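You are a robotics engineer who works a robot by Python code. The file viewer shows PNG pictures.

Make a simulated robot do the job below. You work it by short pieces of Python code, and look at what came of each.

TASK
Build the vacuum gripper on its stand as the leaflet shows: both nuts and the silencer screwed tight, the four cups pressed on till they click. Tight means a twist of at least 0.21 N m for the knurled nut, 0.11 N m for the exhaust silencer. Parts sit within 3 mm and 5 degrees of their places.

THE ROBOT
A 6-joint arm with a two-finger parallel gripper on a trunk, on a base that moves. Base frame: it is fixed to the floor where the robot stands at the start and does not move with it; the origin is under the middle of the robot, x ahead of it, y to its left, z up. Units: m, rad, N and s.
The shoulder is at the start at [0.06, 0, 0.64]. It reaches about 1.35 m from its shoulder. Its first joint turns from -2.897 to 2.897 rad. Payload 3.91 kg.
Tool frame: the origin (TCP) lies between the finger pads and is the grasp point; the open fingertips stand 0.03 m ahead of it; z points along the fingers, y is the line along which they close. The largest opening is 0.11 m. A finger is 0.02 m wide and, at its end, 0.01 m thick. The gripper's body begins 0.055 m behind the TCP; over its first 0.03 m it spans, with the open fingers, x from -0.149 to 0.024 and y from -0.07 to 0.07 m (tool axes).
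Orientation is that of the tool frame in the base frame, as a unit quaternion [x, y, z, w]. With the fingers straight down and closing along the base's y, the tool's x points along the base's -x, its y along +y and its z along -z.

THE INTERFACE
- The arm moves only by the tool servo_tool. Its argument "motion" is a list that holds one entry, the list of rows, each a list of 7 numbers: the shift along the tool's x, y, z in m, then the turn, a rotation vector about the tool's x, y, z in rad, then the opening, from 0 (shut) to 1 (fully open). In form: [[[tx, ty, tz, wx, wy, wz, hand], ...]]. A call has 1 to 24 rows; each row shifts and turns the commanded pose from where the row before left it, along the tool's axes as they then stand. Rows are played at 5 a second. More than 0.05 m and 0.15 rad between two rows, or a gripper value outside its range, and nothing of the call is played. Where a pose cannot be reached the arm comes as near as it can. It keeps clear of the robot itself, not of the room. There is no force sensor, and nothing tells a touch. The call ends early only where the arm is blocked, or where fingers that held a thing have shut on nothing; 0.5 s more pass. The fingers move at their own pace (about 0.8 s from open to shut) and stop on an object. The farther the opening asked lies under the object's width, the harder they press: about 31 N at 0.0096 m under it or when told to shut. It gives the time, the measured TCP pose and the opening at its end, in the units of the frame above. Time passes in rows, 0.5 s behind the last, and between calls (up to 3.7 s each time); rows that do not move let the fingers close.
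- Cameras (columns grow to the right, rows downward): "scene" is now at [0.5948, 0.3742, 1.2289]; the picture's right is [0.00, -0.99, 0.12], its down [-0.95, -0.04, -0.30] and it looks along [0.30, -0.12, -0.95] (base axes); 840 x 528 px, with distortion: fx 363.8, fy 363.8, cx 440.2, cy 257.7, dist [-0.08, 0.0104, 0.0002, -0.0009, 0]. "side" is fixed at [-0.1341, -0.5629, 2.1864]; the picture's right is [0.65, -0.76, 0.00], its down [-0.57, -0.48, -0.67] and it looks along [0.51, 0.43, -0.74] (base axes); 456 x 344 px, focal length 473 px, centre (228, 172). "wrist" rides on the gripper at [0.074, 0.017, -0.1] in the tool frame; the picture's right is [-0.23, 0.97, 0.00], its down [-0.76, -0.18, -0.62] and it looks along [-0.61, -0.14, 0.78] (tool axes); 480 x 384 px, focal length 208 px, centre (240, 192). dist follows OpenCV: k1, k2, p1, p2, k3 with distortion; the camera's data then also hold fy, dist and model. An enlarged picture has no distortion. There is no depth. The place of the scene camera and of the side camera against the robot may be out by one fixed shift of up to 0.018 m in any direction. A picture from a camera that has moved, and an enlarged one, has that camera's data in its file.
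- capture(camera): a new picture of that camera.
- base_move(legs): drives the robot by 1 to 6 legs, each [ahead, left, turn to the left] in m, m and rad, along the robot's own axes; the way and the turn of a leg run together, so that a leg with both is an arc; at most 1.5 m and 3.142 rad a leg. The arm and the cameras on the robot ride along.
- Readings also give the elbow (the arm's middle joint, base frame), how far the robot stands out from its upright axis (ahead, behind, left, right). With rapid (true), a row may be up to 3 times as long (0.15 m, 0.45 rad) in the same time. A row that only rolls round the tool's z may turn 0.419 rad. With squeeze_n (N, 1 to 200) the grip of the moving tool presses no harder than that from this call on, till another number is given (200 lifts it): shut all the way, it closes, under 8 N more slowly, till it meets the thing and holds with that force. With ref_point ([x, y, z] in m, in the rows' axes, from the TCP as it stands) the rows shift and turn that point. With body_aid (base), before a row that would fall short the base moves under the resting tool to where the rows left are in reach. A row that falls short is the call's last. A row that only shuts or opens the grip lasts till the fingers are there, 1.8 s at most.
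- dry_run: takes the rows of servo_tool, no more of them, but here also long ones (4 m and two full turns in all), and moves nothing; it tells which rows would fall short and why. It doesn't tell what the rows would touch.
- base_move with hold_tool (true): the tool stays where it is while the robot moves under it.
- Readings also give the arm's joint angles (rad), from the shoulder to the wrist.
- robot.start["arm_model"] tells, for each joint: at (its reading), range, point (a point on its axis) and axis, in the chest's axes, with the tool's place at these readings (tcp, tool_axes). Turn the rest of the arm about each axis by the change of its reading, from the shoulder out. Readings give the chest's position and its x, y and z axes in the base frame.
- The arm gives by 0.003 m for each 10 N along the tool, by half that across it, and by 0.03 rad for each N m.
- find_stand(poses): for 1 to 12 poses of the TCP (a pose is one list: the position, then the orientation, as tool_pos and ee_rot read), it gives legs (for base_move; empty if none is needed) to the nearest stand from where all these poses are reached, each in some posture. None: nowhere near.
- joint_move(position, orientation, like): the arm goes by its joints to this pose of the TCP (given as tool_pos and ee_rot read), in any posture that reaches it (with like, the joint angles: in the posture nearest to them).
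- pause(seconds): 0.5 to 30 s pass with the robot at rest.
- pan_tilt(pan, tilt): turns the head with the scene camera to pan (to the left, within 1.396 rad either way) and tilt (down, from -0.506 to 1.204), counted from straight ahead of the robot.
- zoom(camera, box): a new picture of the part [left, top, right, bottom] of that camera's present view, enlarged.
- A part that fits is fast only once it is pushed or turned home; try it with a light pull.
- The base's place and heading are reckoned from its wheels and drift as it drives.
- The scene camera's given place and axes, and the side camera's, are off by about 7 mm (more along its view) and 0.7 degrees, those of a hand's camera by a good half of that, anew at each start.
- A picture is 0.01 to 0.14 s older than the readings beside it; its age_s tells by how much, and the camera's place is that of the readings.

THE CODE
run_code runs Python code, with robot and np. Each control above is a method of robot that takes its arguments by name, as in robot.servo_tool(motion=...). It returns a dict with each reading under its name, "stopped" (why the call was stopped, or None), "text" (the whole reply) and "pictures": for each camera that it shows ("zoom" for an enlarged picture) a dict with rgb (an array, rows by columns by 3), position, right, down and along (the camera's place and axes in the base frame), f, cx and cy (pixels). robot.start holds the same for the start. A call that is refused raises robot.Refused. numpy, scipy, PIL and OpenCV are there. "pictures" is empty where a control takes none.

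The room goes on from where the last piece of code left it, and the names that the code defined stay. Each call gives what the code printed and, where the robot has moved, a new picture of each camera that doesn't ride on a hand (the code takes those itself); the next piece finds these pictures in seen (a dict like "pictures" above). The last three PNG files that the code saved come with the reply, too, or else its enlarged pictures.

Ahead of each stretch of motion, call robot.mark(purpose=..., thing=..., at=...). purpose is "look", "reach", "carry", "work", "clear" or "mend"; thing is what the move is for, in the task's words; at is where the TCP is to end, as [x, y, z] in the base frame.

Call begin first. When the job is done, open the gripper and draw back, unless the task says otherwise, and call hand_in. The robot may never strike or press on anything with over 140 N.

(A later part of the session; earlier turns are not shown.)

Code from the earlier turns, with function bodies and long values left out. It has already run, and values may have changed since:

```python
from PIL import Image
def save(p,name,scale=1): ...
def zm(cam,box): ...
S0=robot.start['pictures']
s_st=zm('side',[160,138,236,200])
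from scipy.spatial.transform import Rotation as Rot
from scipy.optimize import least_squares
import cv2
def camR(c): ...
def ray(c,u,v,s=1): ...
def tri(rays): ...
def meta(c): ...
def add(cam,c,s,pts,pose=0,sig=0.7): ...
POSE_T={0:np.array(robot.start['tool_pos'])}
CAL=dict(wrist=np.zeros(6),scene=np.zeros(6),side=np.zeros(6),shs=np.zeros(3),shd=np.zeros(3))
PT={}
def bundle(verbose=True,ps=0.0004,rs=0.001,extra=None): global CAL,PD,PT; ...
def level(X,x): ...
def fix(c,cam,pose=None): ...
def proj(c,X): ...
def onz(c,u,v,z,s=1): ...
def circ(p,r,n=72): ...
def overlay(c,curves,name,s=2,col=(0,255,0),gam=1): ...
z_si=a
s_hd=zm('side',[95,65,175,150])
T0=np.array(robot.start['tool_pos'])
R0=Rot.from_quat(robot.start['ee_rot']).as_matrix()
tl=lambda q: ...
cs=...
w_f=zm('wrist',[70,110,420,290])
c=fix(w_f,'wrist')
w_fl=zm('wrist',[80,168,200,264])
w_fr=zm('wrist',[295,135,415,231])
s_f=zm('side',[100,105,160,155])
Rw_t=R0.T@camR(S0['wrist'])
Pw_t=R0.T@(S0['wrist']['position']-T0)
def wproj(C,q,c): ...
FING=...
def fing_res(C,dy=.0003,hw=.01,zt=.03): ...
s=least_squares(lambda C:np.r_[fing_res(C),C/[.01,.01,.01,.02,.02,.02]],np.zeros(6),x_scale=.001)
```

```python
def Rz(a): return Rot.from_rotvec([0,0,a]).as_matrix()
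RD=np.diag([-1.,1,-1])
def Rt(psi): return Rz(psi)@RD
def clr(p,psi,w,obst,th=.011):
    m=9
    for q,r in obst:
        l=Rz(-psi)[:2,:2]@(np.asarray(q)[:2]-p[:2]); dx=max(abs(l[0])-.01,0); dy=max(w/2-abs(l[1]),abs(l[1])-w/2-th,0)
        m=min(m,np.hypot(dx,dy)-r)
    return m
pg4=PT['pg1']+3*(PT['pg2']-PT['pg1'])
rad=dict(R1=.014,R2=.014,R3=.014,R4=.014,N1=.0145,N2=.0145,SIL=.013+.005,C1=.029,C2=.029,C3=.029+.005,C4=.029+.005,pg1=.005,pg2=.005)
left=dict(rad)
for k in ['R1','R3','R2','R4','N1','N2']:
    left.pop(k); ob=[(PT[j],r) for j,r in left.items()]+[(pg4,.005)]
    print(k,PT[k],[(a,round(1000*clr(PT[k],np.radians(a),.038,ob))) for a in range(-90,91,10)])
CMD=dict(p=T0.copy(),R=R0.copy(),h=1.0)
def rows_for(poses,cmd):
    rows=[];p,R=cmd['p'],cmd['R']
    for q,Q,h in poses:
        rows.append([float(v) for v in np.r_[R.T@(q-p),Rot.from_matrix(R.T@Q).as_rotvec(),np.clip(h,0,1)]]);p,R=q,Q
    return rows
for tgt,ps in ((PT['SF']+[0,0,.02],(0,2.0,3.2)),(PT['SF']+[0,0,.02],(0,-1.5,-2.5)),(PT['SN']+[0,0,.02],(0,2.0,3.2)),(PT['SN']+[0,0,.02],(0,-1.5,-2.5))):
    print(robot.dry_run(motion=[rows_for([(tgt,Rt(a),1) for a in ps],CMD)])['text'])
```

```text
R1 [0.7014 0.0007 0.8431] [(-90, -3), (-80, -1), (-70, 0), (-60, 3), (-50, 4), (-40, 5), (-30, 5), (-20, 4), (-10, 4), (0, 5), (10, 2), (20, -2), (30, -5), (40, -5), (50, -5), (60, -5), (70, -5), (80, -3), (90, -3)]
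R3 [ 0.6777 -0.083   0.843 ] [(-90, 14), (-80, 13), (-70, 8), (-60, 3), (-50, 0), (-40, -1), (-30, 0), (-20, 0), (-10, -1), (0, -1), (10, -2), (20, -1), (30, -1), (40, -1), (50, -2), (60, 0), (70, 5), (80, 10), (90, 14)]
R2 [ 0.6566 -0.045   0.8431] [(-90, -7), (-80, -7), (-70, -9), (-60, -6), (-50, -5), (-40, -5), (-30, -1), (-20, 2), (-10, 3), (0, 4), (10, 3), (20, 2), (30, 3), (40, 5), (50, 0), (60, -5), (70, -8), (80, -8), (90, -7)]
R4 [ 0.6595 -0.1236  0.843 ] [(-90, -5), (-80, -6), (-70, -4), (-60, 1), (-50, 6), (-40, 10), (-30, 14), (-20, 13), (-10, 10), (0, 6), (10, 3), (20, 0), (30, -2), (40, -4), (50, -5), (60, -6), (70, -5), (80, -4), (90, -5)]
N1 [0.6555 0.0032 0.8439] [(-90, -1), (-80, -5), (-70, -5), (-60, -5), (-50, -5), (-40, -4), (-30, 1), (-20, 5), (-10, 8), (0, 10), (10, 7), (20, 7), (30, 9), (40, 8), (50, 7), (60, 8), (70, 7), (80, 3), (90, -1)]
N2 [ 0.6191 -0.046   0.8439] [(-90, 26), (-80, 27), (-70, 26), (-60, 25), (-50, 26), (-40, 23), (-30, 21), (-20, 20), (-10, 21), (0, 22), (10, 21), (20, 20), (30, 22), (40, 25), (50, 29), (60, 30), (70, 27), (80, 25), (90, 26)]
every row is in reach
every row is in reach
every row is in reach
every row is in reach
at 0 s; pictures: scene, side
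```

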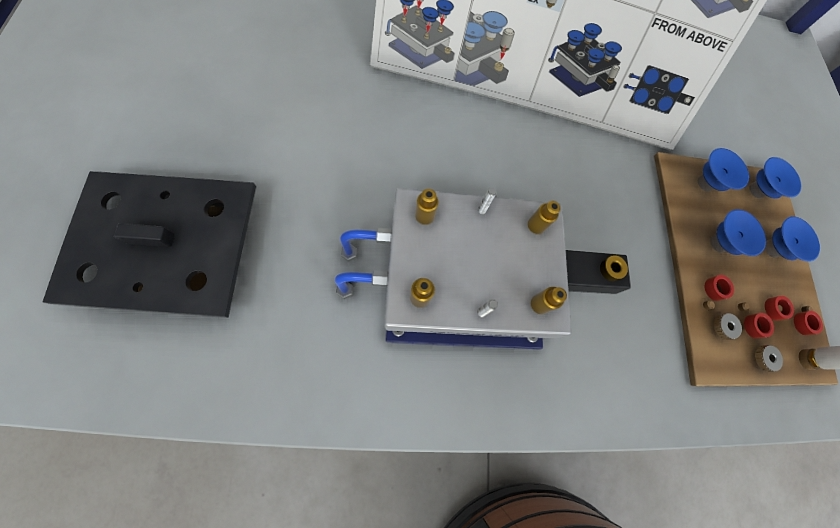

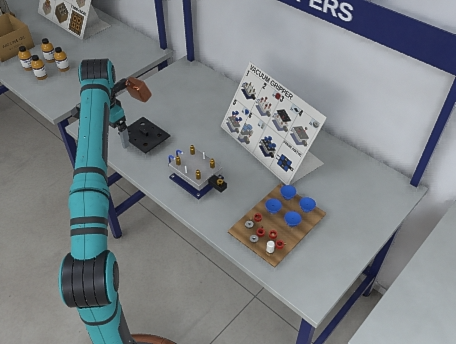

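```python
WMAX=.11
def yaw(R): return np.arctan2(-R[1,0],-R[0,0])
CMD['psi']=0.0
def rounded(pts,rad_=.06,n=30):
    pts=[np.asarray(p,float) for p in pts];out=[pts[0]]
    rs=np.broadcast_to(rad_,(max(len(pts)-2,1),))
    for i in range(1,len(pts)-1):
        a,b,c=pts[i-1:i+2];la,lc=np.linalg.norm(a-b),np.linalg.norm(c-b)
        A=b+(a-b)/la*min(rs[i-1],la*(1 if i==1 else .5));C=b+(c-b)/lc*min(rs[i-1],lc*(1 if i==len(pts)-2 else .5))
        for t in np.linspace(0,1,n): out.append((1-t)**2*A+2*t*(1-t)*b+t*t*C)
    out.append(pts[-1]);out=np.array(out);s=np.r_[0,np.cumsum(np.linalg.norm(np.diff(out,axis=0),axis=1)+1e-9)]
    return out,s
def sm(t): t=np.clip(t,0,1);return t*t*(3-2*t)
def prof(n,a=.25):
    t=(np.arange(n)+.5)/n;v=np.minimum(1,np.minimum(t,1-t)/a);return np.cumsum(v)/v.sum()
def plan(pts,psi=None,w=None,step=.045,rad_=.06,hold=(0,0),nmin=2,cmd=None):
    cmd=cmd or CMD
    P,s=rounded([cmd['p']]+list(pts),rad_);L=s[-1];p0=cmd['psi'];psi=p0 if psi is None else psi;h1=cmd['h'] if w is None else w/WMAX
    for n in range(nmin,80):
        out=[]
        for u in prof(n,min(.5,3.5/n))*L:
            f=np.clip((u-hold[0])/max(L-hold[0]-hold[1],1e-9),0,1)
            out.append((np.array([np.interp(u,s,P[:,j]) for j in range(3)]),p0+(psi-p0)*f,cmd['h']+(h1-cmd['h'])*f))
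        r=np.array(rows_for([(p,Rt(a),h) for p,a,h in out],cmd))
        if np.linalg.norm(r[:,:3],axis=1).max()<=step and np.linalg.norm(r[:,3:6],axis=1).max()<=.145: return out
LOG=[]
def play(seq,quiet=False,**kw):
    global LAST
    for i in range(0,len(seq),24):
        ch=seq[i:i+24]
        r=robot.servo_tool(motion=[rows_for([(p,Rt(a),h) for p,a,h in ch],CMD)],**kw)
        p,a,h=ch[-1];CMD.update(p=np.array(p),R=Rt(a),psi=a,h=h);LAST=r
        LOG.append((dict(CMD),{k:v for k,v in r.items() if k!='pictures'}))
        if r['stopped']: print('STOPPED',r['text']);break
    Rm=Rot.from_quat(r['ee_rot']).as_matrix()
    if not quiet: print('t',r['time'],'rows',len(seq),'cmd',CMD['p'],'err mm',((np.array(r['tool_pos'])-CMD['p'])*1000).round(1),'rot mrad',(Rot.from_matrix(Rm@CMD['R'].T).as_rotvec()*1000).round(1),'w',r['width'],'q7',r['joint angles'][-1])
    return r
Z=lambda d:np.array([0,0,d])
def at(p,z): return np.array([p[0],p[1],z])
def mark(purpose,thing,p): robot.mark(purpose=purpose,thing=thing,at=[float(v) for v in p])
g=PT['R1']
mark('reach','red spacer',at(g,.861))
r=play(plan([at(g,1.03),at(g,.915)],psi=np.radians(-30),w=.038,rad_=.11,hold=(0,.03)))
print(r['text']);print(r['pictures'].keys())
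w=robot.capture(camera='wrist')['pictures']['wrist'];save(w,'a.png',2)
```

```text
t 4.8 rows 17 cmd [0.7014 0.0007 0.915 ] err mm [-0.5 -2.5  1.6] rot mrad [ 3.   3.3 -0.3] w 0.0379 q7 0.518
time: 4.8
tool_pos: [0.7009, -0.0018, 0.9166]
ee_rot: [0.259, 0.966, 0.001, -0.002]
width: 0.0379
joint angles: [0.002, 0.087, 0.0, 1.758, 0.005, 1.297, 0.518]
elbow: [0.1557, -0.0009, 1.2227]
joints allow a turn about the tool's z of: [2.443, -3.491]
robot x, y, heading: [-0.002, -0.0016, 0.002]
stands out: [0.842, 0.305, 0.305, 0.305]
chest position: [0.0606, 0.0004, 0.6402]
chest axes: [[1.0, 0.0, -0.0033], [0.0, 1.0, 0.0], [0.0033, 0.0, 1.0]]
head pan, tilt: [-0.126, -0.309]
dict_keys([])
at 5 s; pictures: scene, side, a.png
```

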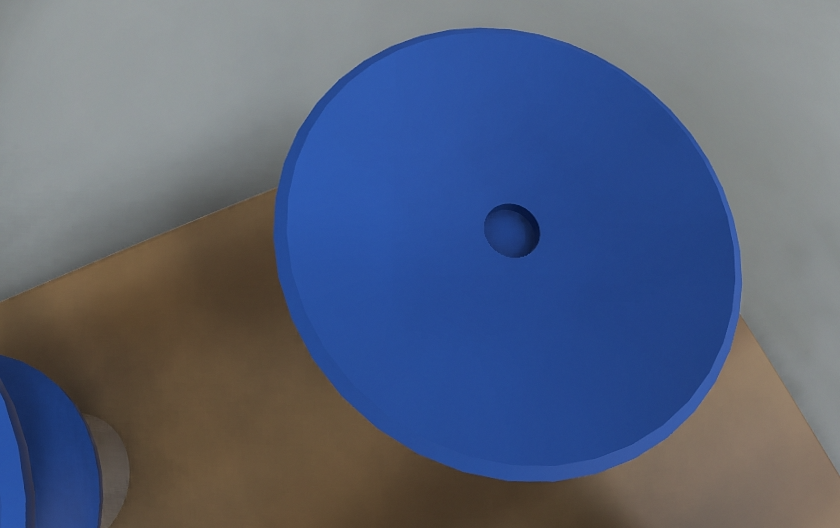

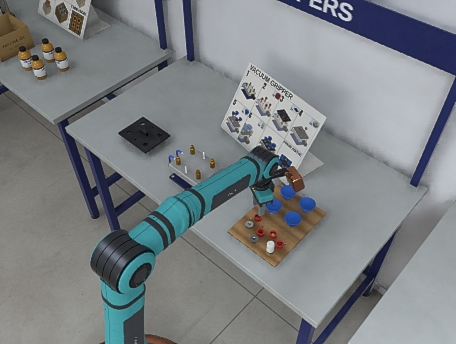

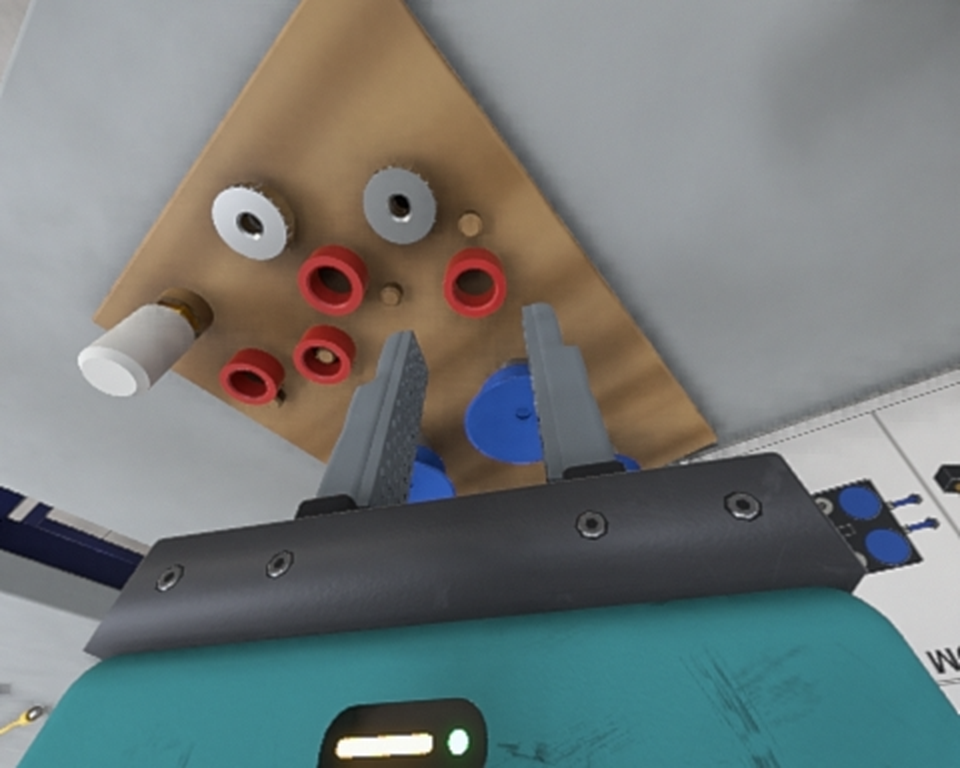

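```python
from scipy import ndimage as ndi
SIZE=dict(wrist=(480,384),scene=(840,528),side=(456,344))
def cap(cam): return robot.capture(camera=cam)['pictures'][cam]
def zoomat(cam,full,X,r,minz=6):
    c=fix(full,cam);uv=proj(c,np.vstack([circ(X,r),circ(np.asarray(X)-Z(r*.3),r)]));W,H=SIZE[cam]
    m=(uv.min(0)+uv.max(0))/2;e=uv.max(0)-uv.min(0);k=min(1,max(e[0]/W,e[1]/H,1/minz));h=np.array([W,H])*k/2
    m=np.clip(m,h,np.array([W,H])-h)
    return zm(cam,[float(v) for v in np.r_[m-h,m+h]])
def ortho(c,X,half,res=1e-4):
    n=int(round(half/res));g=np.arange(-n,n+1)*res;xx,yy=np.meshgrid(g,g,indexing='xy')
    uv=proj(c,np.stack([X[0]+xx,X[1]-yy,X[2]+0*xx],-1))-.5
    return cv2.remap(np.asarray(c['rgb']).astype(np.float32),uv[...,0].astype(np.float32),uv[...,1].astype(np.float32),cv2.INTER_CUBIC,borderMode=cv2.BORDER_REPLICATE),n
def fitc(c,X,r,search=.004,dr=.05,arc=None,res=1e-4,fixr=False,capg=4.):
    im,n=ortho(c,X,r*(1+dr)+search+.0015,res)
    gx=ndi.gaussian_filter(im,(1.3,1.3,0),order=(0,1,0));gy=ndi.gaussian_filter(im,(1.3,1.3,0),order=(1,0,0))
    t=np.linspace(0,2*np.pi,120,endpoint=False)
    if arc is not None: t=t[arc(t)]
    ct,st=np.cos(t),-np.sin(t);m=int(search/res);best=(-1,)
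    for rr in np.arange(r*(1-dr),r*(1+dr)+1e-9,1.5*res)/res:
        acc=np.zeros((2*m+1,2*m+1))
        for a,b in zip(ct,st):
            i=int(round(n+rr*b));j=int(round(n+rr*a))
            gg=gx[i-m:i+m+1,j-m:j+m+1]*a+gy[i-m:i+m+1,j-m:j+m+1]*b
            acc+=np.tanh(np.sqrt((gg**2).sum(-1))/capg)
        acc=ndi.gaussian_filter(acc,1)
        i,j=np.unravel_index(acc.argmax(),acc.shape)
        if acc[i,j]>best[0]: best=(acc[i,j],n+j-m,n+i-m,rr)
    p=np.array(best[1:],float)
    for win in (5,3):
        d=np.arange(-win,win+.01,.25);R_=p[2]+d[None,:]
        xs=p[0]+R_*ct[:,None];ys=p[1]+R_*st[:,None]
        G=np.sqrt(sum((ndi.map_coordinates(gx[...,k],[ys,xs],order=1)*ct[:,None]+ndi.map_coordinates(gy[...,k],[ys,xs],order=1)*st[:,None])**2 for k in range(3)))
        G=ndi.gaussian_filter1d(G,2,axis=1,mode='nearest')
        k=G.argmax(1);I=np.arange(len(t));ok=(k>0)&(k<len(d)-1)&(G[I,k]>.8);ex,ey=xs[I,k][ok],ys[I,k][ok]
        if ok.sum()<8: return None
        s=least_squares(lambda q:np.r_[np.hypot(ex-q[0],ey-q[1])-(r/res if fixr else q[2]),(q[2]-r/res)*(1 if fixr else 0)],p,loss='cauchy',f_scale=.7);p=s.x
    inl=np.abs(s.fun[:-1])<1.2
    vis=np.clip(im,0,255).astype(np.uint8);k=300/vis.shape[0];vis=cv2.resize(vis,(300,300))
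    for x,y in zip(ex[inl],ey[inl]): cv2.circle(vis,(int((x+.5)*k),int((y+.5)*k)),1,(0,255,0),-1)
    return dict(X=np.array([X[0]+(p[0]-n)*res,X[1]-(p[1]-n)*res,X[2]]),r=p[2]*res,q=inl.sum()/len(t),vis=vis)
def sheet(ims,name,labels=None,cols=4):
    ims=[i.copy() for i in ims]
    if labels:
        for i,l in zip(ims,labels): cv2.putText(i,l,(5,20),0,.7,(255,255,0),2)
    cols=min(cols,len(ims))
    while len(ims)%cols: ims.append(ims[0]*0)
    Image.fromarray(np.vstack([np.hstack(ims[i:i+cols]) for i in range(0,len(ims),cols)])).save(name)
RAD=dict(R1=.014,R2=.014,R3=.014,R4=.014,N1=.014,N2=.014,SIL=.0097,FL=.0025,FR=.0025,NL=.0025,NR=.0025,P=.011,SF=.003,SN=.003,pg1=.004,pg2=.004,C1=.0038,C2=.0038,C3=.0038,C4=.0038)
ZOOMS={}
def measure(cam,keys,pose,search=.004,name='a.png',full=None):
    full=full or cap(cam);out={}
    for k in keys:
        z=ZOOMS.get((cam,pose,k))
        if z is None: z=ZOOMS[(cam,pose,k)]=zoomat(cam,full,PT[k],RAD[k]+search+.002)
        c=fix(z,cam);f=fitc(c,PT[k],RAD[k],search,dr=.05 if RAD[k]>.006 else .1)
        if f is None: print(k,'none');continue
        f['uv']=proj(c,f['X']);f['z']=z;out[k]=f
        print(k,'d mm',((f['X']-PT[k])*1000).round(2)[:2],'r',round(f['r']*1000,2),'q',round(f['q'],2))
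    if name: sheet([f['vis'] for f in out.values()],name,list(out))
    return out
def commit(cam,M,pose,keys=None,sig=.7):
    POSE_T.setdefault(pose,np.array(LAST['tool_pos']))
    for k in keys or M: add(cam,M[k]['z'],1,{k:M[k]['uv']},pose,sig)
M=measure('wrist',['R1','R2','R3','R4','N1','N2','SIL','pg1'],1)
w1_f=zm('wrist',[170,145,310,257]);overlay(w1_f,[],'b.png',2.5,gam=.7)
```

```text
R1 d mm [-0.78 -0.95] r 13.97 q 0.98
R2 d mm [-0.24 -1.28] r 13.96 q 0.98
R3 d mm [-0.38 -0.98] r 13.95 q 0.97
R4 d mm [-0.53 -0.89] r 13.93 q 0.96
N1 d mm [-0.33 -1.16] r 13.99 q 0.87
N2 d mm [-0.33 -0.99] r 13.97 q 0.96
SIL d mm [-0.21 -0.85] r 9.41 q 0.97
pg1 d mm [-0.07 -1.63] r 3.52 q 0.98
at 5 s; pictures: a.png, b.png
```

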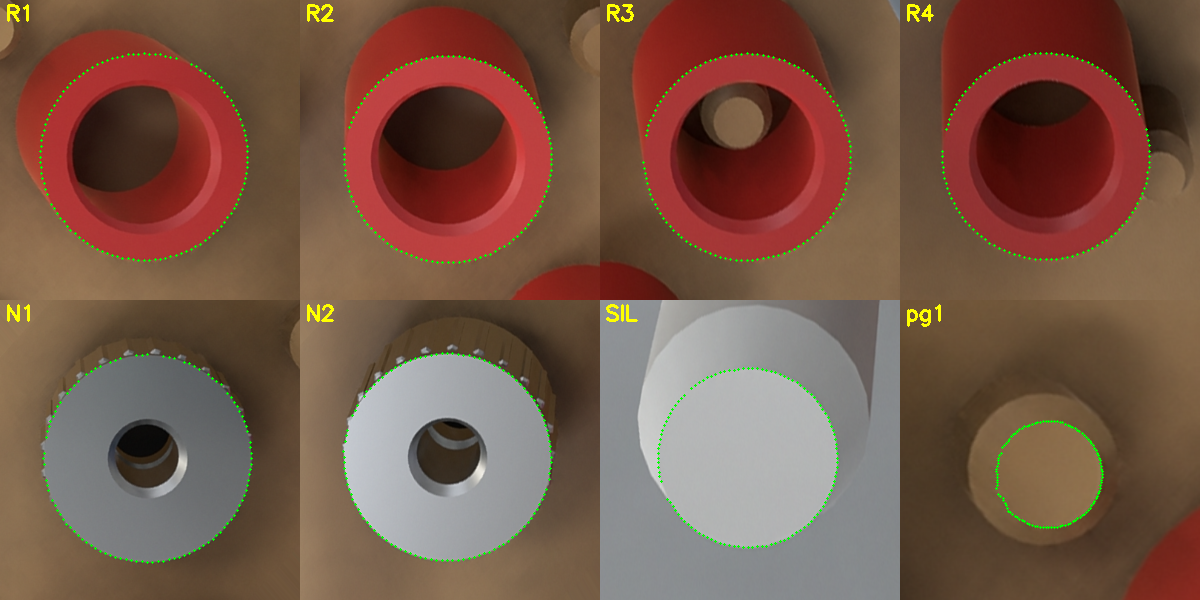

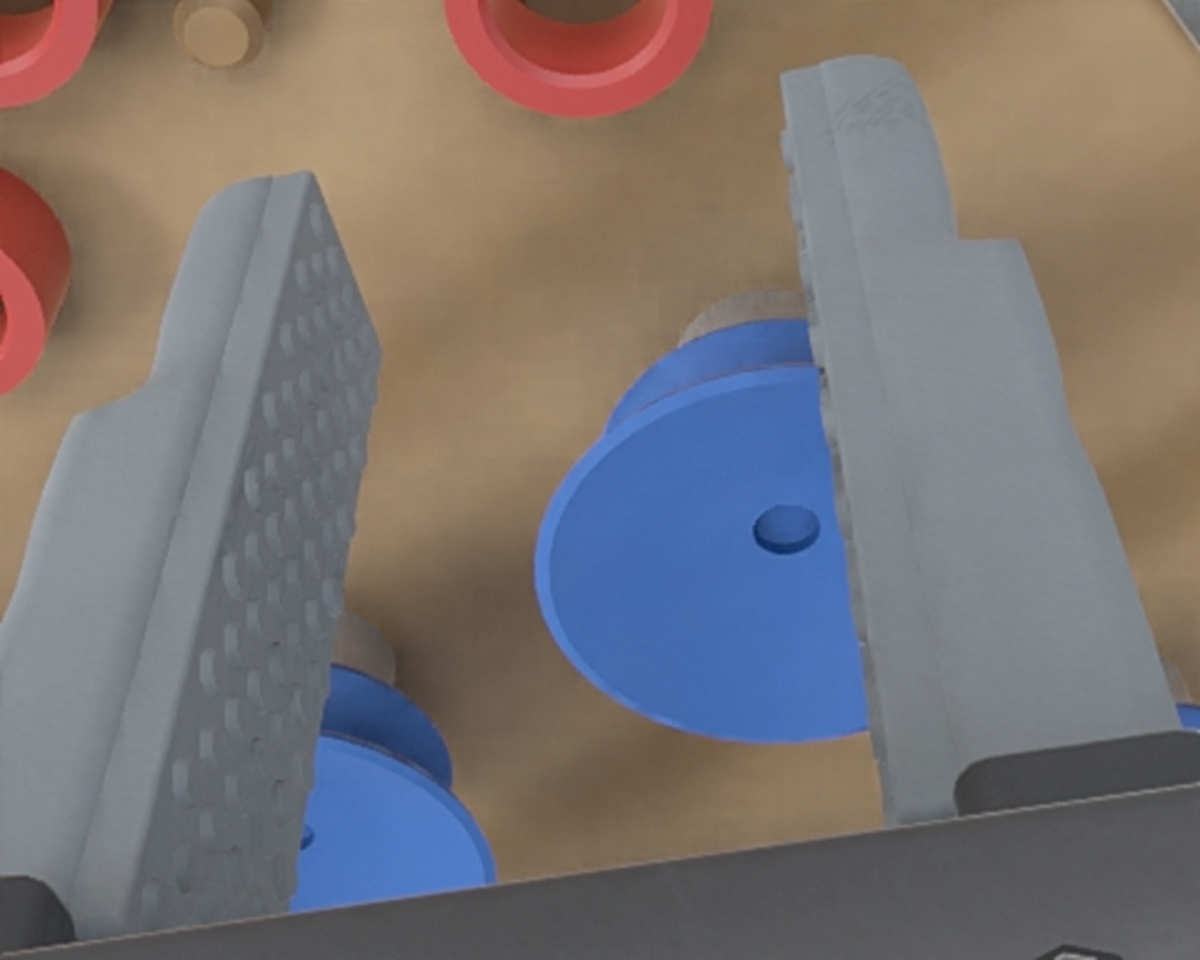

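```python
RAD['SIL']=.0094;RAD['pg1']=RAD['pg2']=.0035
commit('wrist',M,1); add('wrist',w1_f,2.5,dict(C3=(786,529),pg2=(216,35)),1)
FING+= [(meta(w1_f),-1,.0379,(311,169),(383,348),(125,925),(291,900),2.5),(meta(w1_f),1,.0379,(780,73),None,None,None,2.5)]
EX=lambda X,x:np.r_[level(X,x),fing_res(x[:6])]
bundle(extra=EX,verbose=False,ps=.0005,rs=.0015)
for k in ('FL','NR','P','R1','N1','N2','SIL','C1','tNL','cFL','kNR'):print(k,PT[k])
print(fing_res(CAL['wrist']).round(1),{k:(v*1000).round(1) for k,v in PD.items()})
z=zoomat('wrist',cap('wrist'),PT['R2'],.03);c=fix(z,'wrist',1)
overlay(c,[circ(PT['R2']-Z(d),.014) for d in (0,.014,.016,.018)],'a.png',2.5)
c=fix(z_si,'scene',0)
overlay(c,[circ(PT['N2']-Z(d),.014) for d in (0,.012,.014,.016)]+[circ(PT['SIL']-Z(d),.0125) for d in (.003,.035,.045,.057)],'b.png',1.5)
c=fix(s_st,'side',0)
overlay(c,[circ(PT['NR']-Z(d),.009,36) for d in (.013,.042)]+[circ(PT['SN']-Z(d),.004,20) for d in (0,.039)]+[circ(PT['P']-Z(d),.011,40) for d in (0,.012)],'c.png',2.5)
```

```text
cost 45.40886587417079 n 128 rms px 0.3312442621408324
wrist [ 3.2 -5.7 -2.7  2.5 -0.2 -3.8] +- [0.2 0.3 0.3 1.8 1.5 1.3]
scene [-0.6 -0.9 16.1  3.1 -4.3  1.5] +- [4.5 4.5 6.2 2.2 1.5 1.6]
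side [ 1.4  0.2  2.6 -0.3  0.9  6.6] +- [4.5 4.5 6.3 2.  1.9 1.6]
shs [ 11.1  -0.3 -23.1] +- [4.7 4.5 6.1]
shd [ 5.4 -3.  -3.5] +- [5.5 5.3 6.1]
FL [0.7465 0.3503 0.9336]
NR [0.6685 0.2492 0.9336]
P [0.7027 0.1747 0.899 ]
R1 [ 0.7012 -0.0005  0.8422]
N1 [0.6555 0.0018 0.843 ]
N2 [ 0.6189 -0.0474  0.843 ]
SIL [ 0.6162 -0.1174  0.884 ]
C1 [ 0.8454 -0.0266  0.8597]
tNL [0.5939 0.0484 0.8272]
cFL [0.8003 0.6912 0.8502]
kNR [0.6432 0.2237 0.8927]
[-0.5 -0.8 -2.5  0.2  1.6  1.1  0.4 -0.3 -0.5  0.2 -1.8 -1.3  1.2 -0.8  0.6  1.2  1.8  2.3 -1.2 -0.1] {0: array([-0.1, -0. , -0. , -0.7,  0.2, -0.4]), 1: array([ 0. ,  0. ,  0. ,  0.2, -0.2,  0.2])}
at 5 s; pictures: a.png, b.png, c.png
```

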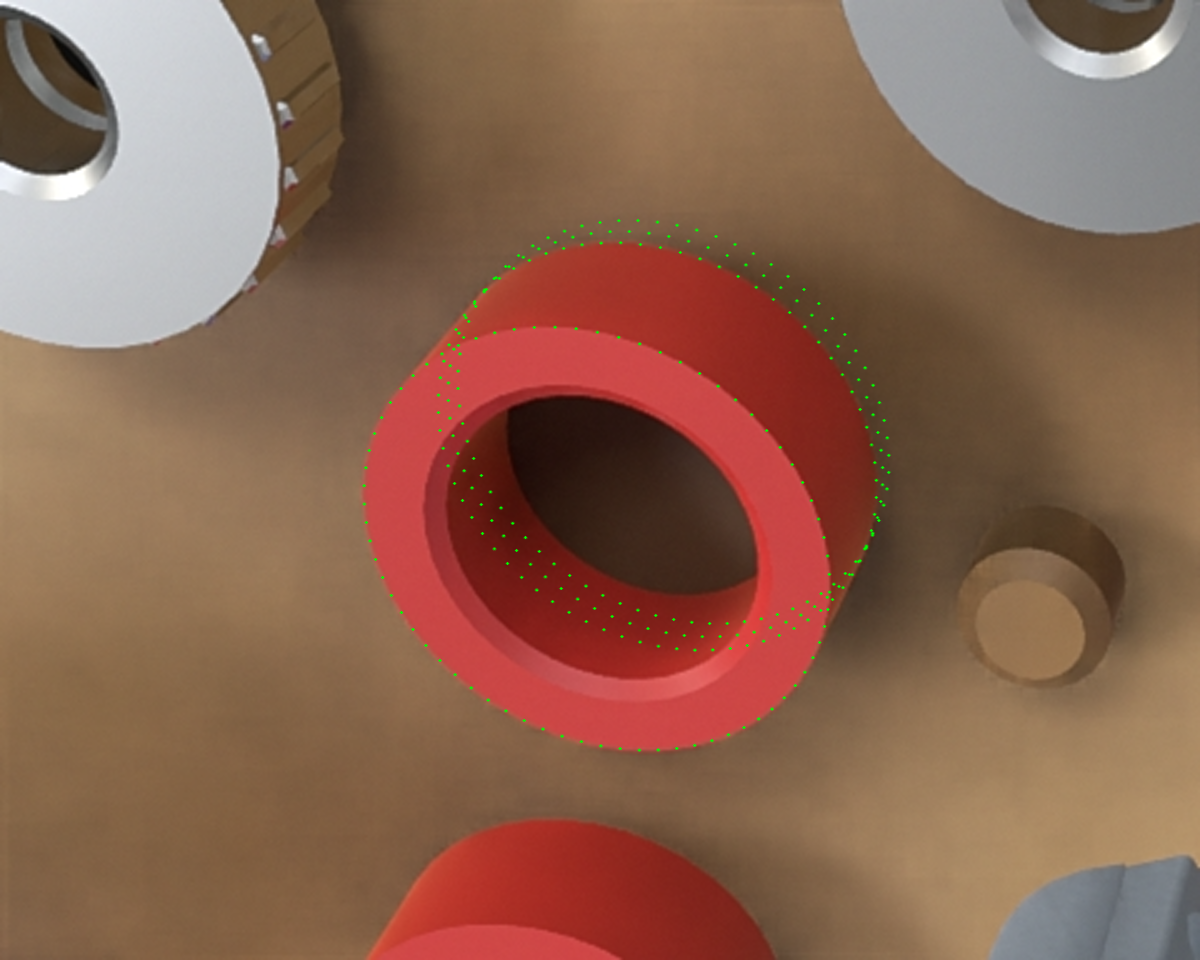

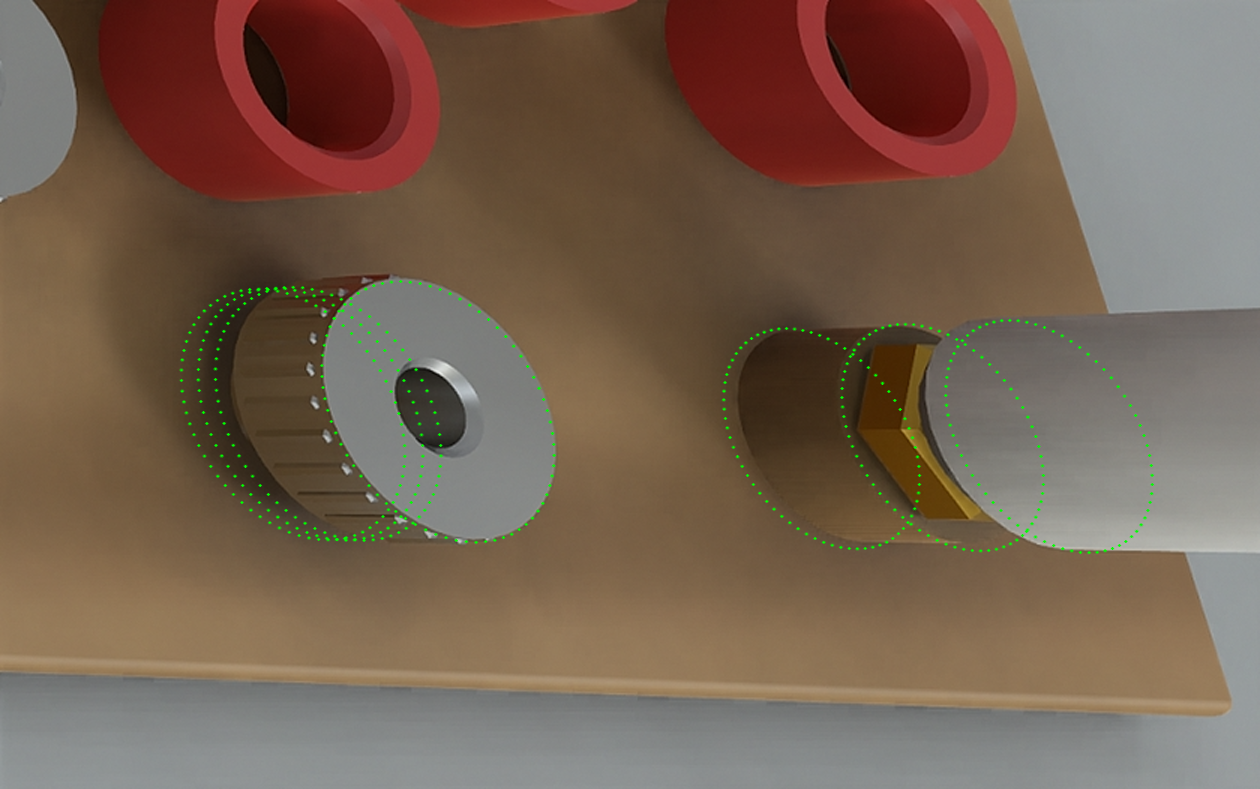

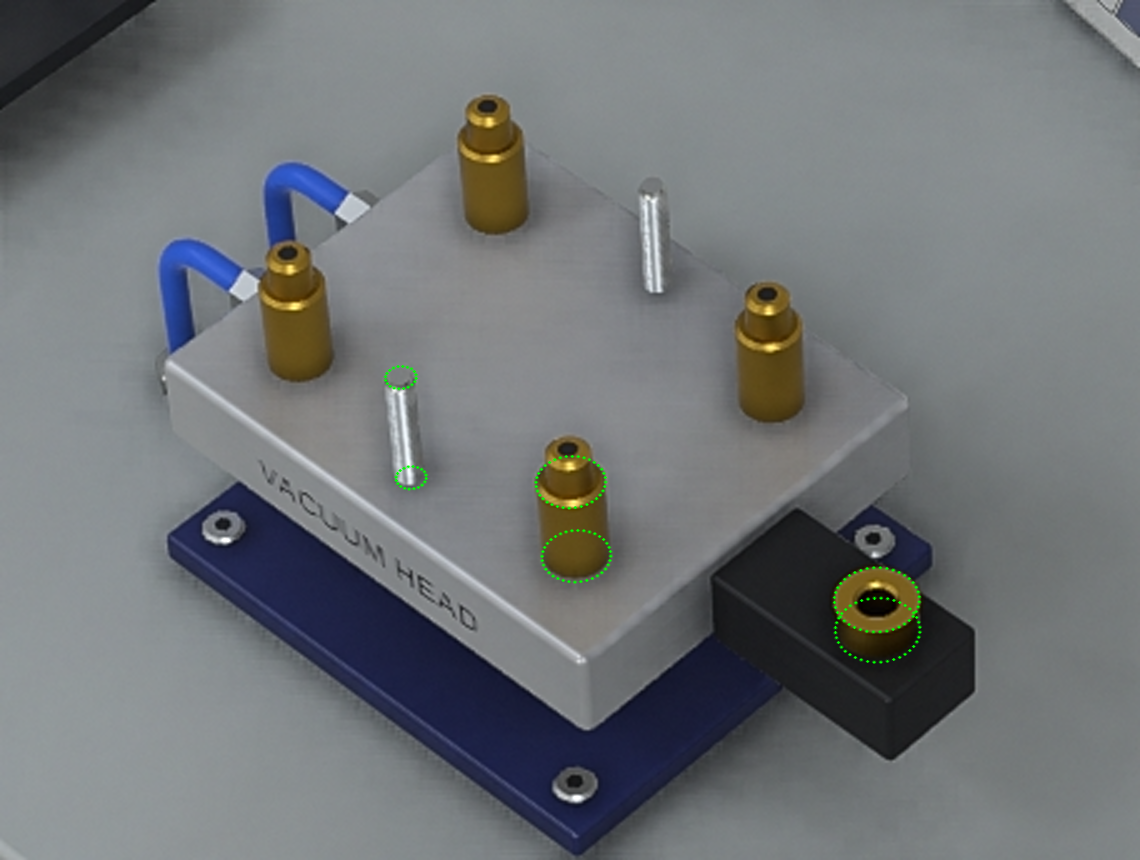

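```python
def rebase(): CMD['p']=np.array(LAST['tool_pos'])
rebase()
g=PT['R1']
r=play(plan([at(g,.89),at(g,.8615)],step=.02,rad_=.02))
w=cap('wrist')
M=measure('wrist',['R1','R2','N1','N2','pg1'],2,full=w)
save(zm('wrist',[150,110,330,254]),'b.png',2)
```

```text
t 6.4 rows 6 cmd [ 0.7012 -0.0005  0.8615] err mm [0.1 1.8 1.3] rot mrad [ 3.5  5.3 -0.3] w 0.0379 q7 0.522
R1 d mm [-0.17 -0.73] r 13.96 q 0.97
R2 d mm [ 0.16 -0.59] r 13.96 q 0.98
N1 d mm [ 0.18 -0.79] r 13.98 q 0.87
N2 d mm [ 0.31 -0.62] r 13.99 q 0.98
pg1 d mm [ 0.21 -1.14] r 3.55 q 0.96
at 6 s; pictures: scene, side, a.png, b.png
```

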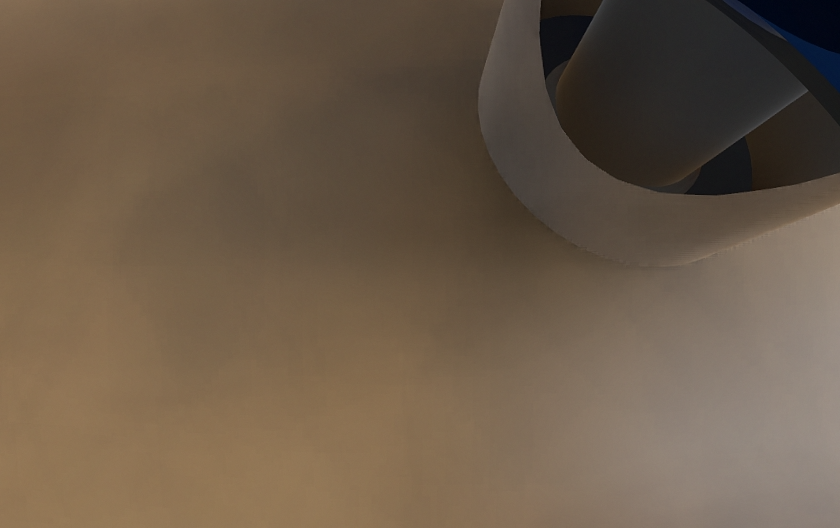

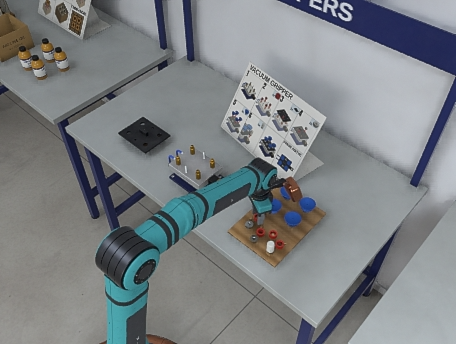

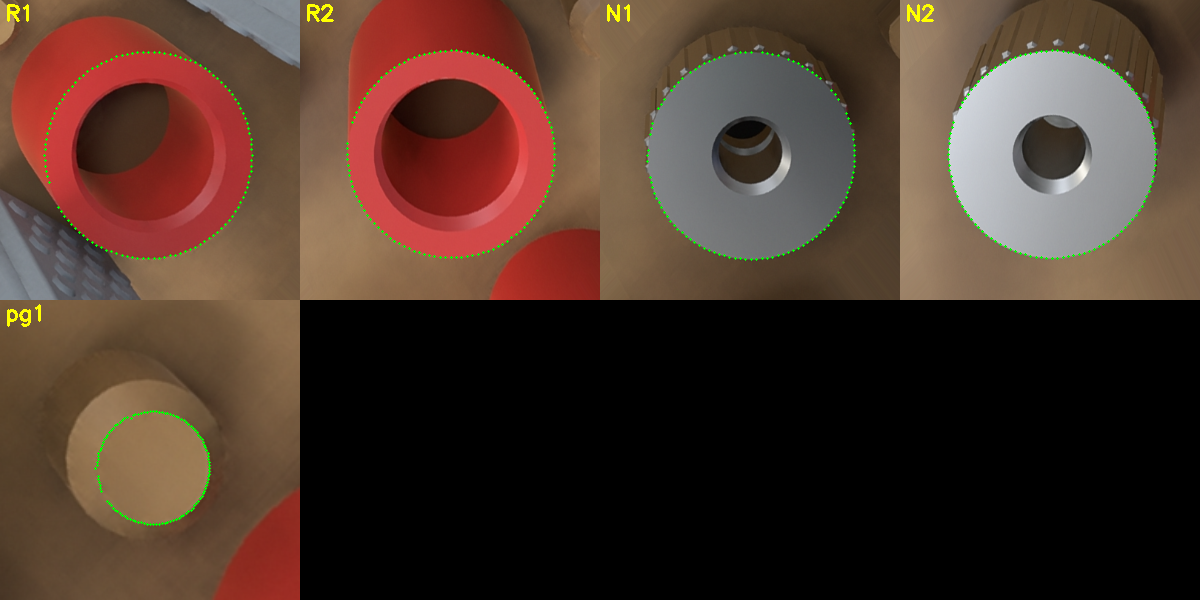

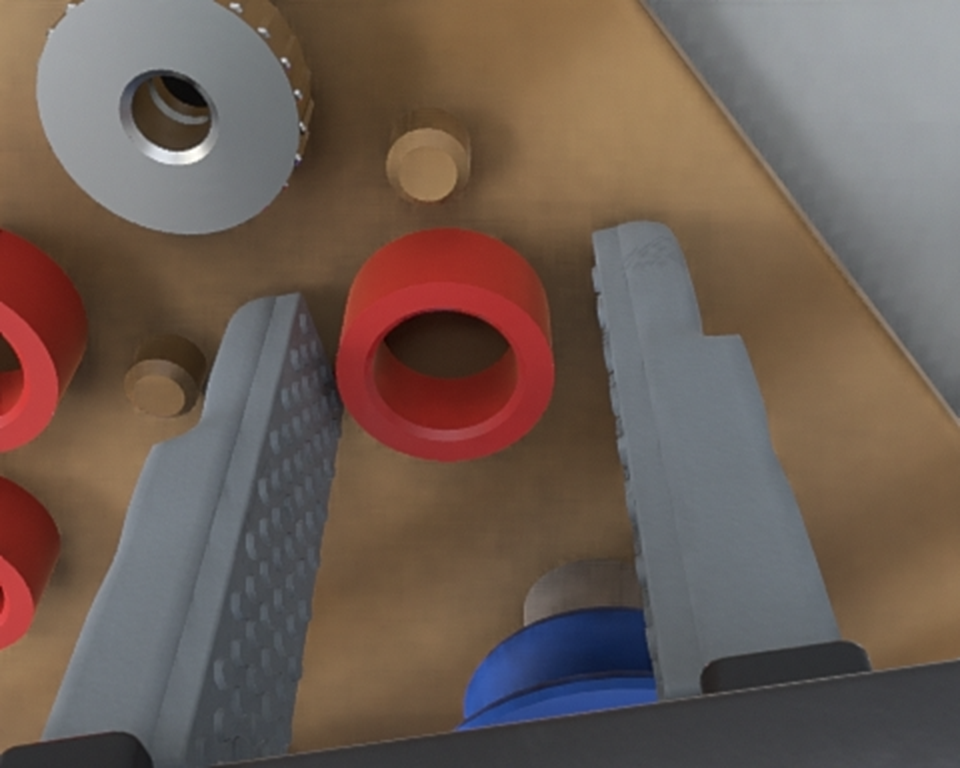

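```python
def toolfrom(c):
    R=camR(c)@Rw_t.T; return np.array(c['position'])-R@Pw_t,R
for key,z in ZOOMS.items():
    p,R=toolfrom(z);print(key,p,(Rot.from_matrix(R@Rt(np.radians(-30)).T).as_rotvec()*1000).round(1),z['age_s'])
for c,l in LOG: print(c['p'],l['tool_pos'],l['ee_rot'],l['chest position'],l['chest axes'],l['joint angles'])
print(w.keys())
```

```text
('wrist', 1, 'R1') [ 0.7005 -0.0006  0.9163] [6.  0.2 1.2] 0.016
('wrist', 1, 'R2') [ 0.7005 -0.0006  0.9163] [6.  0.2 1.2] 0.016
('wrist', 1, 'R3') [ 0.7005 -0.0006  0.9163] [6.  0.2 1.2] 0.016
('wrist', 1, 'R4') [ 0.7005 -0.0006  0.9163] [6.  0.2 1.2] 0.016
('wrist', 1, 'N1') [ 0.7005 -0.0006  0.9163] [6.  0.2 1.2] 0.016
('wrist', 1, 'N2') [ 0.7005 -0.0006  0.9163] [6.  0.2 1.2] 0.016
('wrist', 1, 'SIL') [ 0.7005 -0.0006  0.9163] [6.  0.2 1.2] 0.016
('wrist', 1, 'pg1') [ 0.7005 -0.0006  0.9163] [6.  0.2 1.2] 0.016
('wrist', 2, 'R1') [0.7018 0.0005 0.8608] [4.3 2.9 0.7] 0.024
('wrist', 2, 'R2') [0.7018 0.0005 0.8608] [4.3 2.9 0.7] 0.024
('wrist', 2, 'N1') [0.7018 0.0005 0.8608] [4.3 2.9 0.7] 0.024
('wrist', 2, 'N2') [0.7018 0.0005 0.8608] [4.3 2.9 0.7] 0.024
('wrist', 2, 'pg1') [0.7018 0.0005 0.8608] [4.3 2.9 0.7] 0.024
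[0.7014 0.0007 0.915 ] [0.7009, -0.0018, 0.9166] [0.259, 0.966, 0.001, -0.002] [0.0606, 0.0004, 0.6402] [[1.0, 0.0, -0.0033], [0.0, 1.0, 0.0], [0.0033, 0.0, 1.0]] [0.002, 0.087, 0.0, 1.758, 0.005, 1.297, 0.518]
[ 0.7012 -0.0005  0.8615] [0.7013, 0.0013, 0.8628] [0.259, 0.966, 0.001, -0.003] [0.0607, 0.0004, 0.6402] [[1.0, 0.0, -0.0035], [0.0, 1.0, 0.0], [0.0035, 0.0, 1.0]] [0.0, 0.11, 0.0, 1.831, 0.005, 1.199, 0.522]
dict_keys(['position', 'right', 'down', 'along', 'f', 'cx', 'cy', 'age_s', 'rgb'])
at 6 s; pictures: none, as the robot has not moved
```

```python
commit('wrist',M,2)
CMD['p']=np.array([.7017-.0004,.0020-.0015,.8599+.0015]);CMD['R']=Rot.from_rotvec([.004,.003,0]).as_matrix()@CMD['R']
def grip(w,**kw): return play([(CMD['p'],CMD['psi'],w/WMAX)],**kw)
def grip0(w,**kw):
    global LAST
    r=LAST=robot.servo_tool(motion=[[[0,0,0,0,0,0,w/WMAX]]],**kw);CMD['h']=w/WMAX;print('grip',r['width'],r['stopped'],'t',r['time']);return r
r=grip0(0,squeeze_n=20)
assert .022<r['width']<.03
t=PT['FL']
mark('carry','red spacer',at(t,.928))
r=play(plan([at(CMD['p'],1.02),at(t,1.02),at(t,.979)],rad_=[.11,.04]))
w=cap('wrist');save(w,'a.png',2)
```

```text
grip 0.0267 None t 7.4
t 11.4 rows 15 cmd [0.7465 0.3503 0.979 ] err mm [-3.   1.8 -2.5] rot mrad [ 1.4 -2.4  1.6] w 0.0267 q7 0.998
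at 11 s; pictures: scene, side, a.png
```

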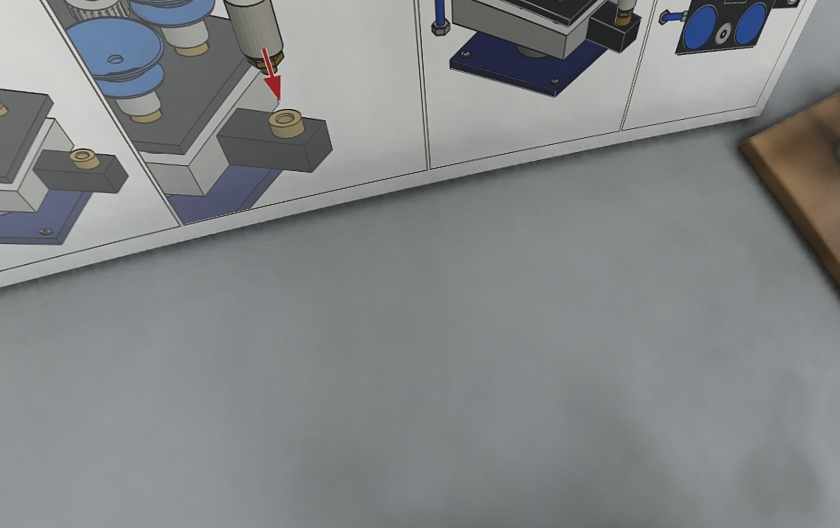

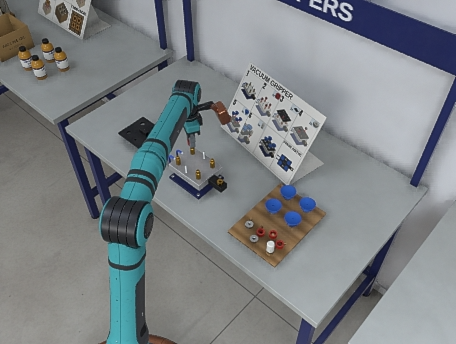

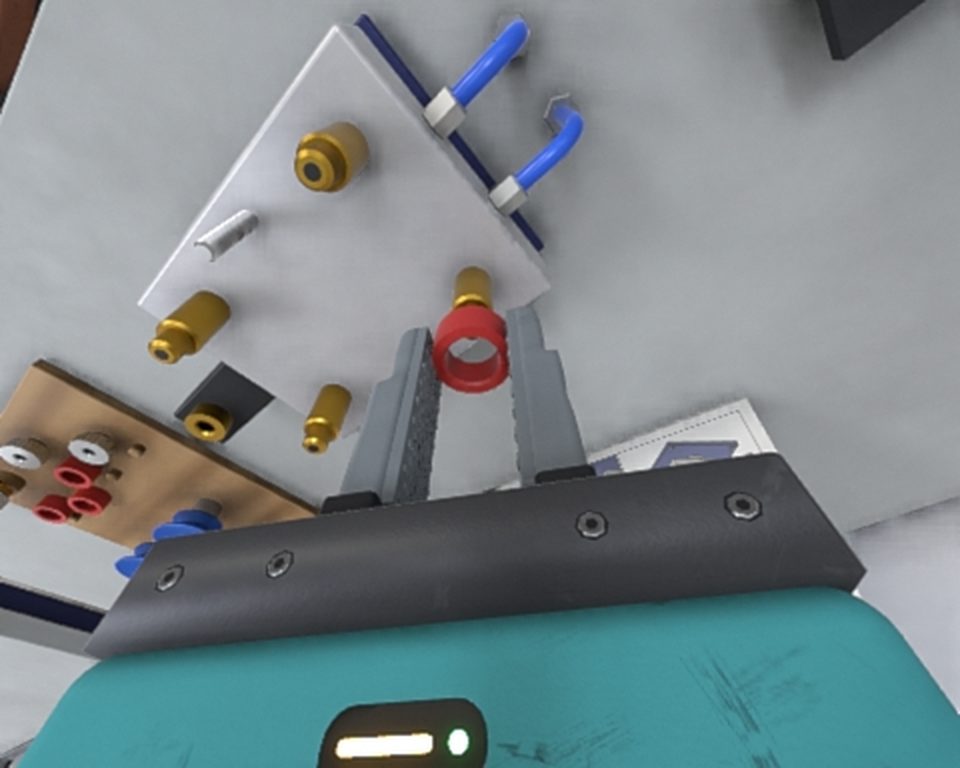

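```python
print(toolfrom(w)[0])
M=measure('wrist',['NL','NR','FR','P','N1','N2','R2'],3,full=w,search=.005)
p,R=toolfrom(w)
def held(full,zt,r,search=.003,arc=None,xy=(0,0)):
    p,R=toolfrom(full);X=p+R@[xy[0],xy[1],zt];z=zoomat('wrist',full,X,r+.008);c=fix(z,'wrist')
    f=fitc(c,X,r,search,arc=arc);X2=c['position']+(f['X']-c['position'])*r/f['r']
    print('held: at given z',(R.T@(f['X']-p)*1000).round(2),'r',round(f['r']*1000,2),'by size',(R.T@(X2-p)*1000).round(2),'q',round(f['q'],2))
    f['t']=R.T@(f['X']-p);f['t2']=R.T@(X2-p);f['z']=z;return f
H=held(w,.8608-.8422,.01396);save(H['z'],'b.png',2)
```

```text
[0.7452 0.352  0.9774]
NL d mm [ 0.36 -1.28] r 2.75 q 1.0
NR d mm [ 0.58 -1.83] r 2.74 q 1.0
FR d mm [ 1.   -1.67] r 2.71 q 1.0
P d mm [ 0.91 -2.19] r 11.1 q 0.96
N1 d mm [ 1.3  -2.42] r 14.13 q 0.95
N2 d mm [ 1.23 -2.5 ] r 14.11 q 0.87
R2 d mm [ 1.38 -2.27] r 14.1 q 0.96
held: at given z [-0.99 -0.19 18.6 ] r 13.99 by size [-0.84 -0.15 18.38] q 0.76
at 11 s; pictures: a.png, b.png
```

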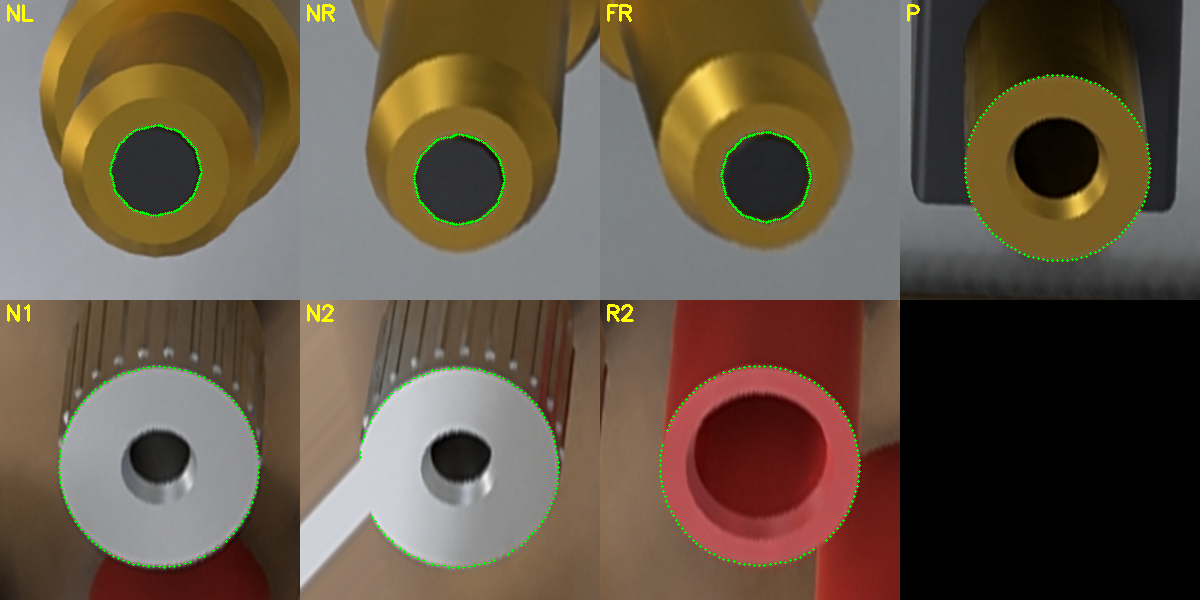

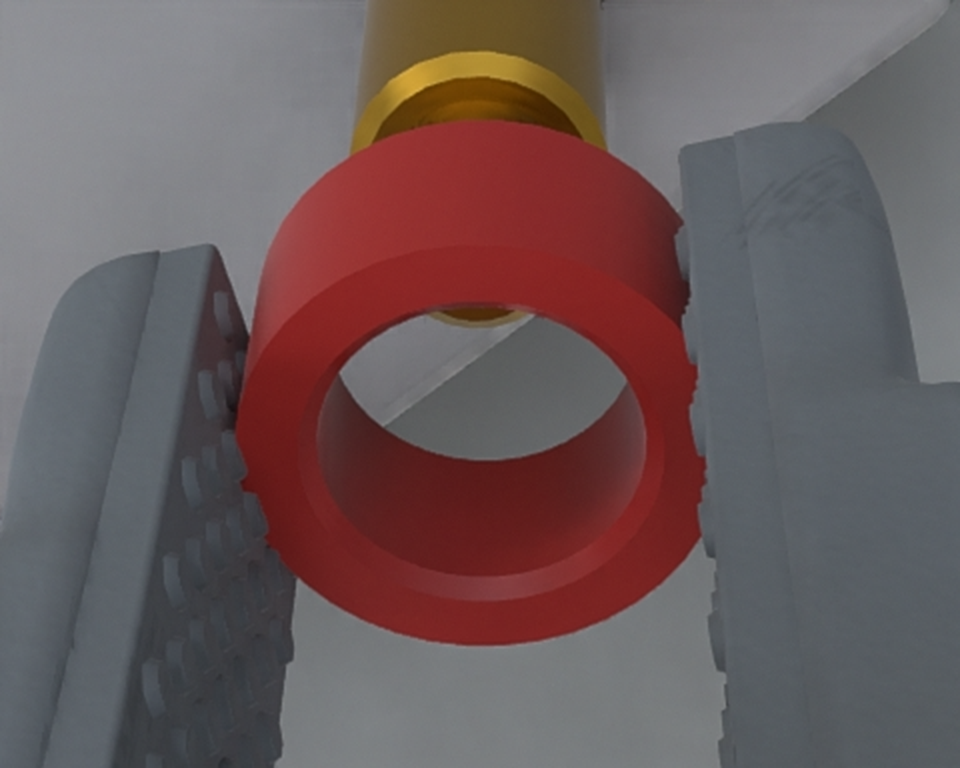

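```python
for k in('FL','FR','NL','NR'):RAD[k]=.00272
commit('wrist',M,3)
bundle(extra=EX,verbose=False,ps=.0008,rs=.002)
print({k:(v*1000).round(1) for k,v in PD.items()})
for k in ('FL','FR','NL','NR','SF','SN','P','R2','R3','R4'):print(k,PT[k])
def truetool(full,pose):
    p,R=toolfrom(full);D=PD[pose];Rd=Rot.from_rotvec(D[3:]).as_matrix();T=POSE_T[pose]
    p=Rd@(p-T)+T+D[:3];R=Rd@R
    print('true tool',p,'minus cmd',((p-CMD['p'])*1000).round(1),'rot',(Rot.from_matrix(R@CMD['R'].T).as_rotvec()*1000).round(1));return p,R
p,R=truetool(w,3)
b=p+R@(H['t2']+[0,0,.014]);print('spacer bottom',b,(PT['FL']-b)*1000)
c=fix(H['z'],'wrist',3)
overlay(c,[circ(PT['FL']-Z(d),r_) for d,r_ in ((.013,.009),(.0115,.0075),(.0017,.006))]+[circ(b,.014)],'a.png',2);
```

```text
cost 49.964027997428666 n 140 rms px 0.33367422786659856
wrist [ 3.2 -5.8 -2.6  2.3 -0.6 -3.2] +- [0.2 0.3 0.3 1.7 1.5 1.3]
scene [-0.6 -0.9 16.1  3.3 -4.4  2.1] +- [4.5 4.5 6.2 2.2 1.5 1.6]
side [ 1.4  0.2  2.  -0.2  1.5  6.7] +- [4.5 4.5 6.4 2.  2.  1.5]
shs [ 11.1  -0.5 -23.1] +- [4.7 4.5 6.1]
shd [ 4.6 -3.3 -2.9] +- [5.6 5.4 6.1]
{0: array([-0.1, -0.3,  0. , -0.8, -0.2, -0.1]), 1: array([ 0.3, -0.6,  0. , -0.2, -0.3,  0.2]), 2: array([-0. ,  0.5,  0.5,  0.2, -0.1,  0.6]), 3: array([-0.2,  0.4, -0.5,  0.5,  0.4, -1.7])}
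FL [0.7468 0.3499 0.9337]
FR [0.7427 0.2459 0.9337]
NL [0.6727 0.3528 0.9337]
NR [0.6686 0.2488 0.9337]
SF [0.7548 0.2975 0.9308]
SN [0.661  0.301  0.9307]
P [0.7028 0.1742 0.8992]
R2 [ 0.6568 -0.0474  0.842 ]
R3 [ 0.6778 -0.0854  0.8419]
R4 [ 0.6594 -0.1261  0.8419]
true tool [0.745  0.3524 0.9769] minus cmd [-1.5  2.1 -2.1] rot [ 0.8 -2.4  1. ]
spacer bottom [0.7457 0.3519 0.9445] [  1.0493  -2.0117 -10.8266]
at 11 s; pictures: a.png
```

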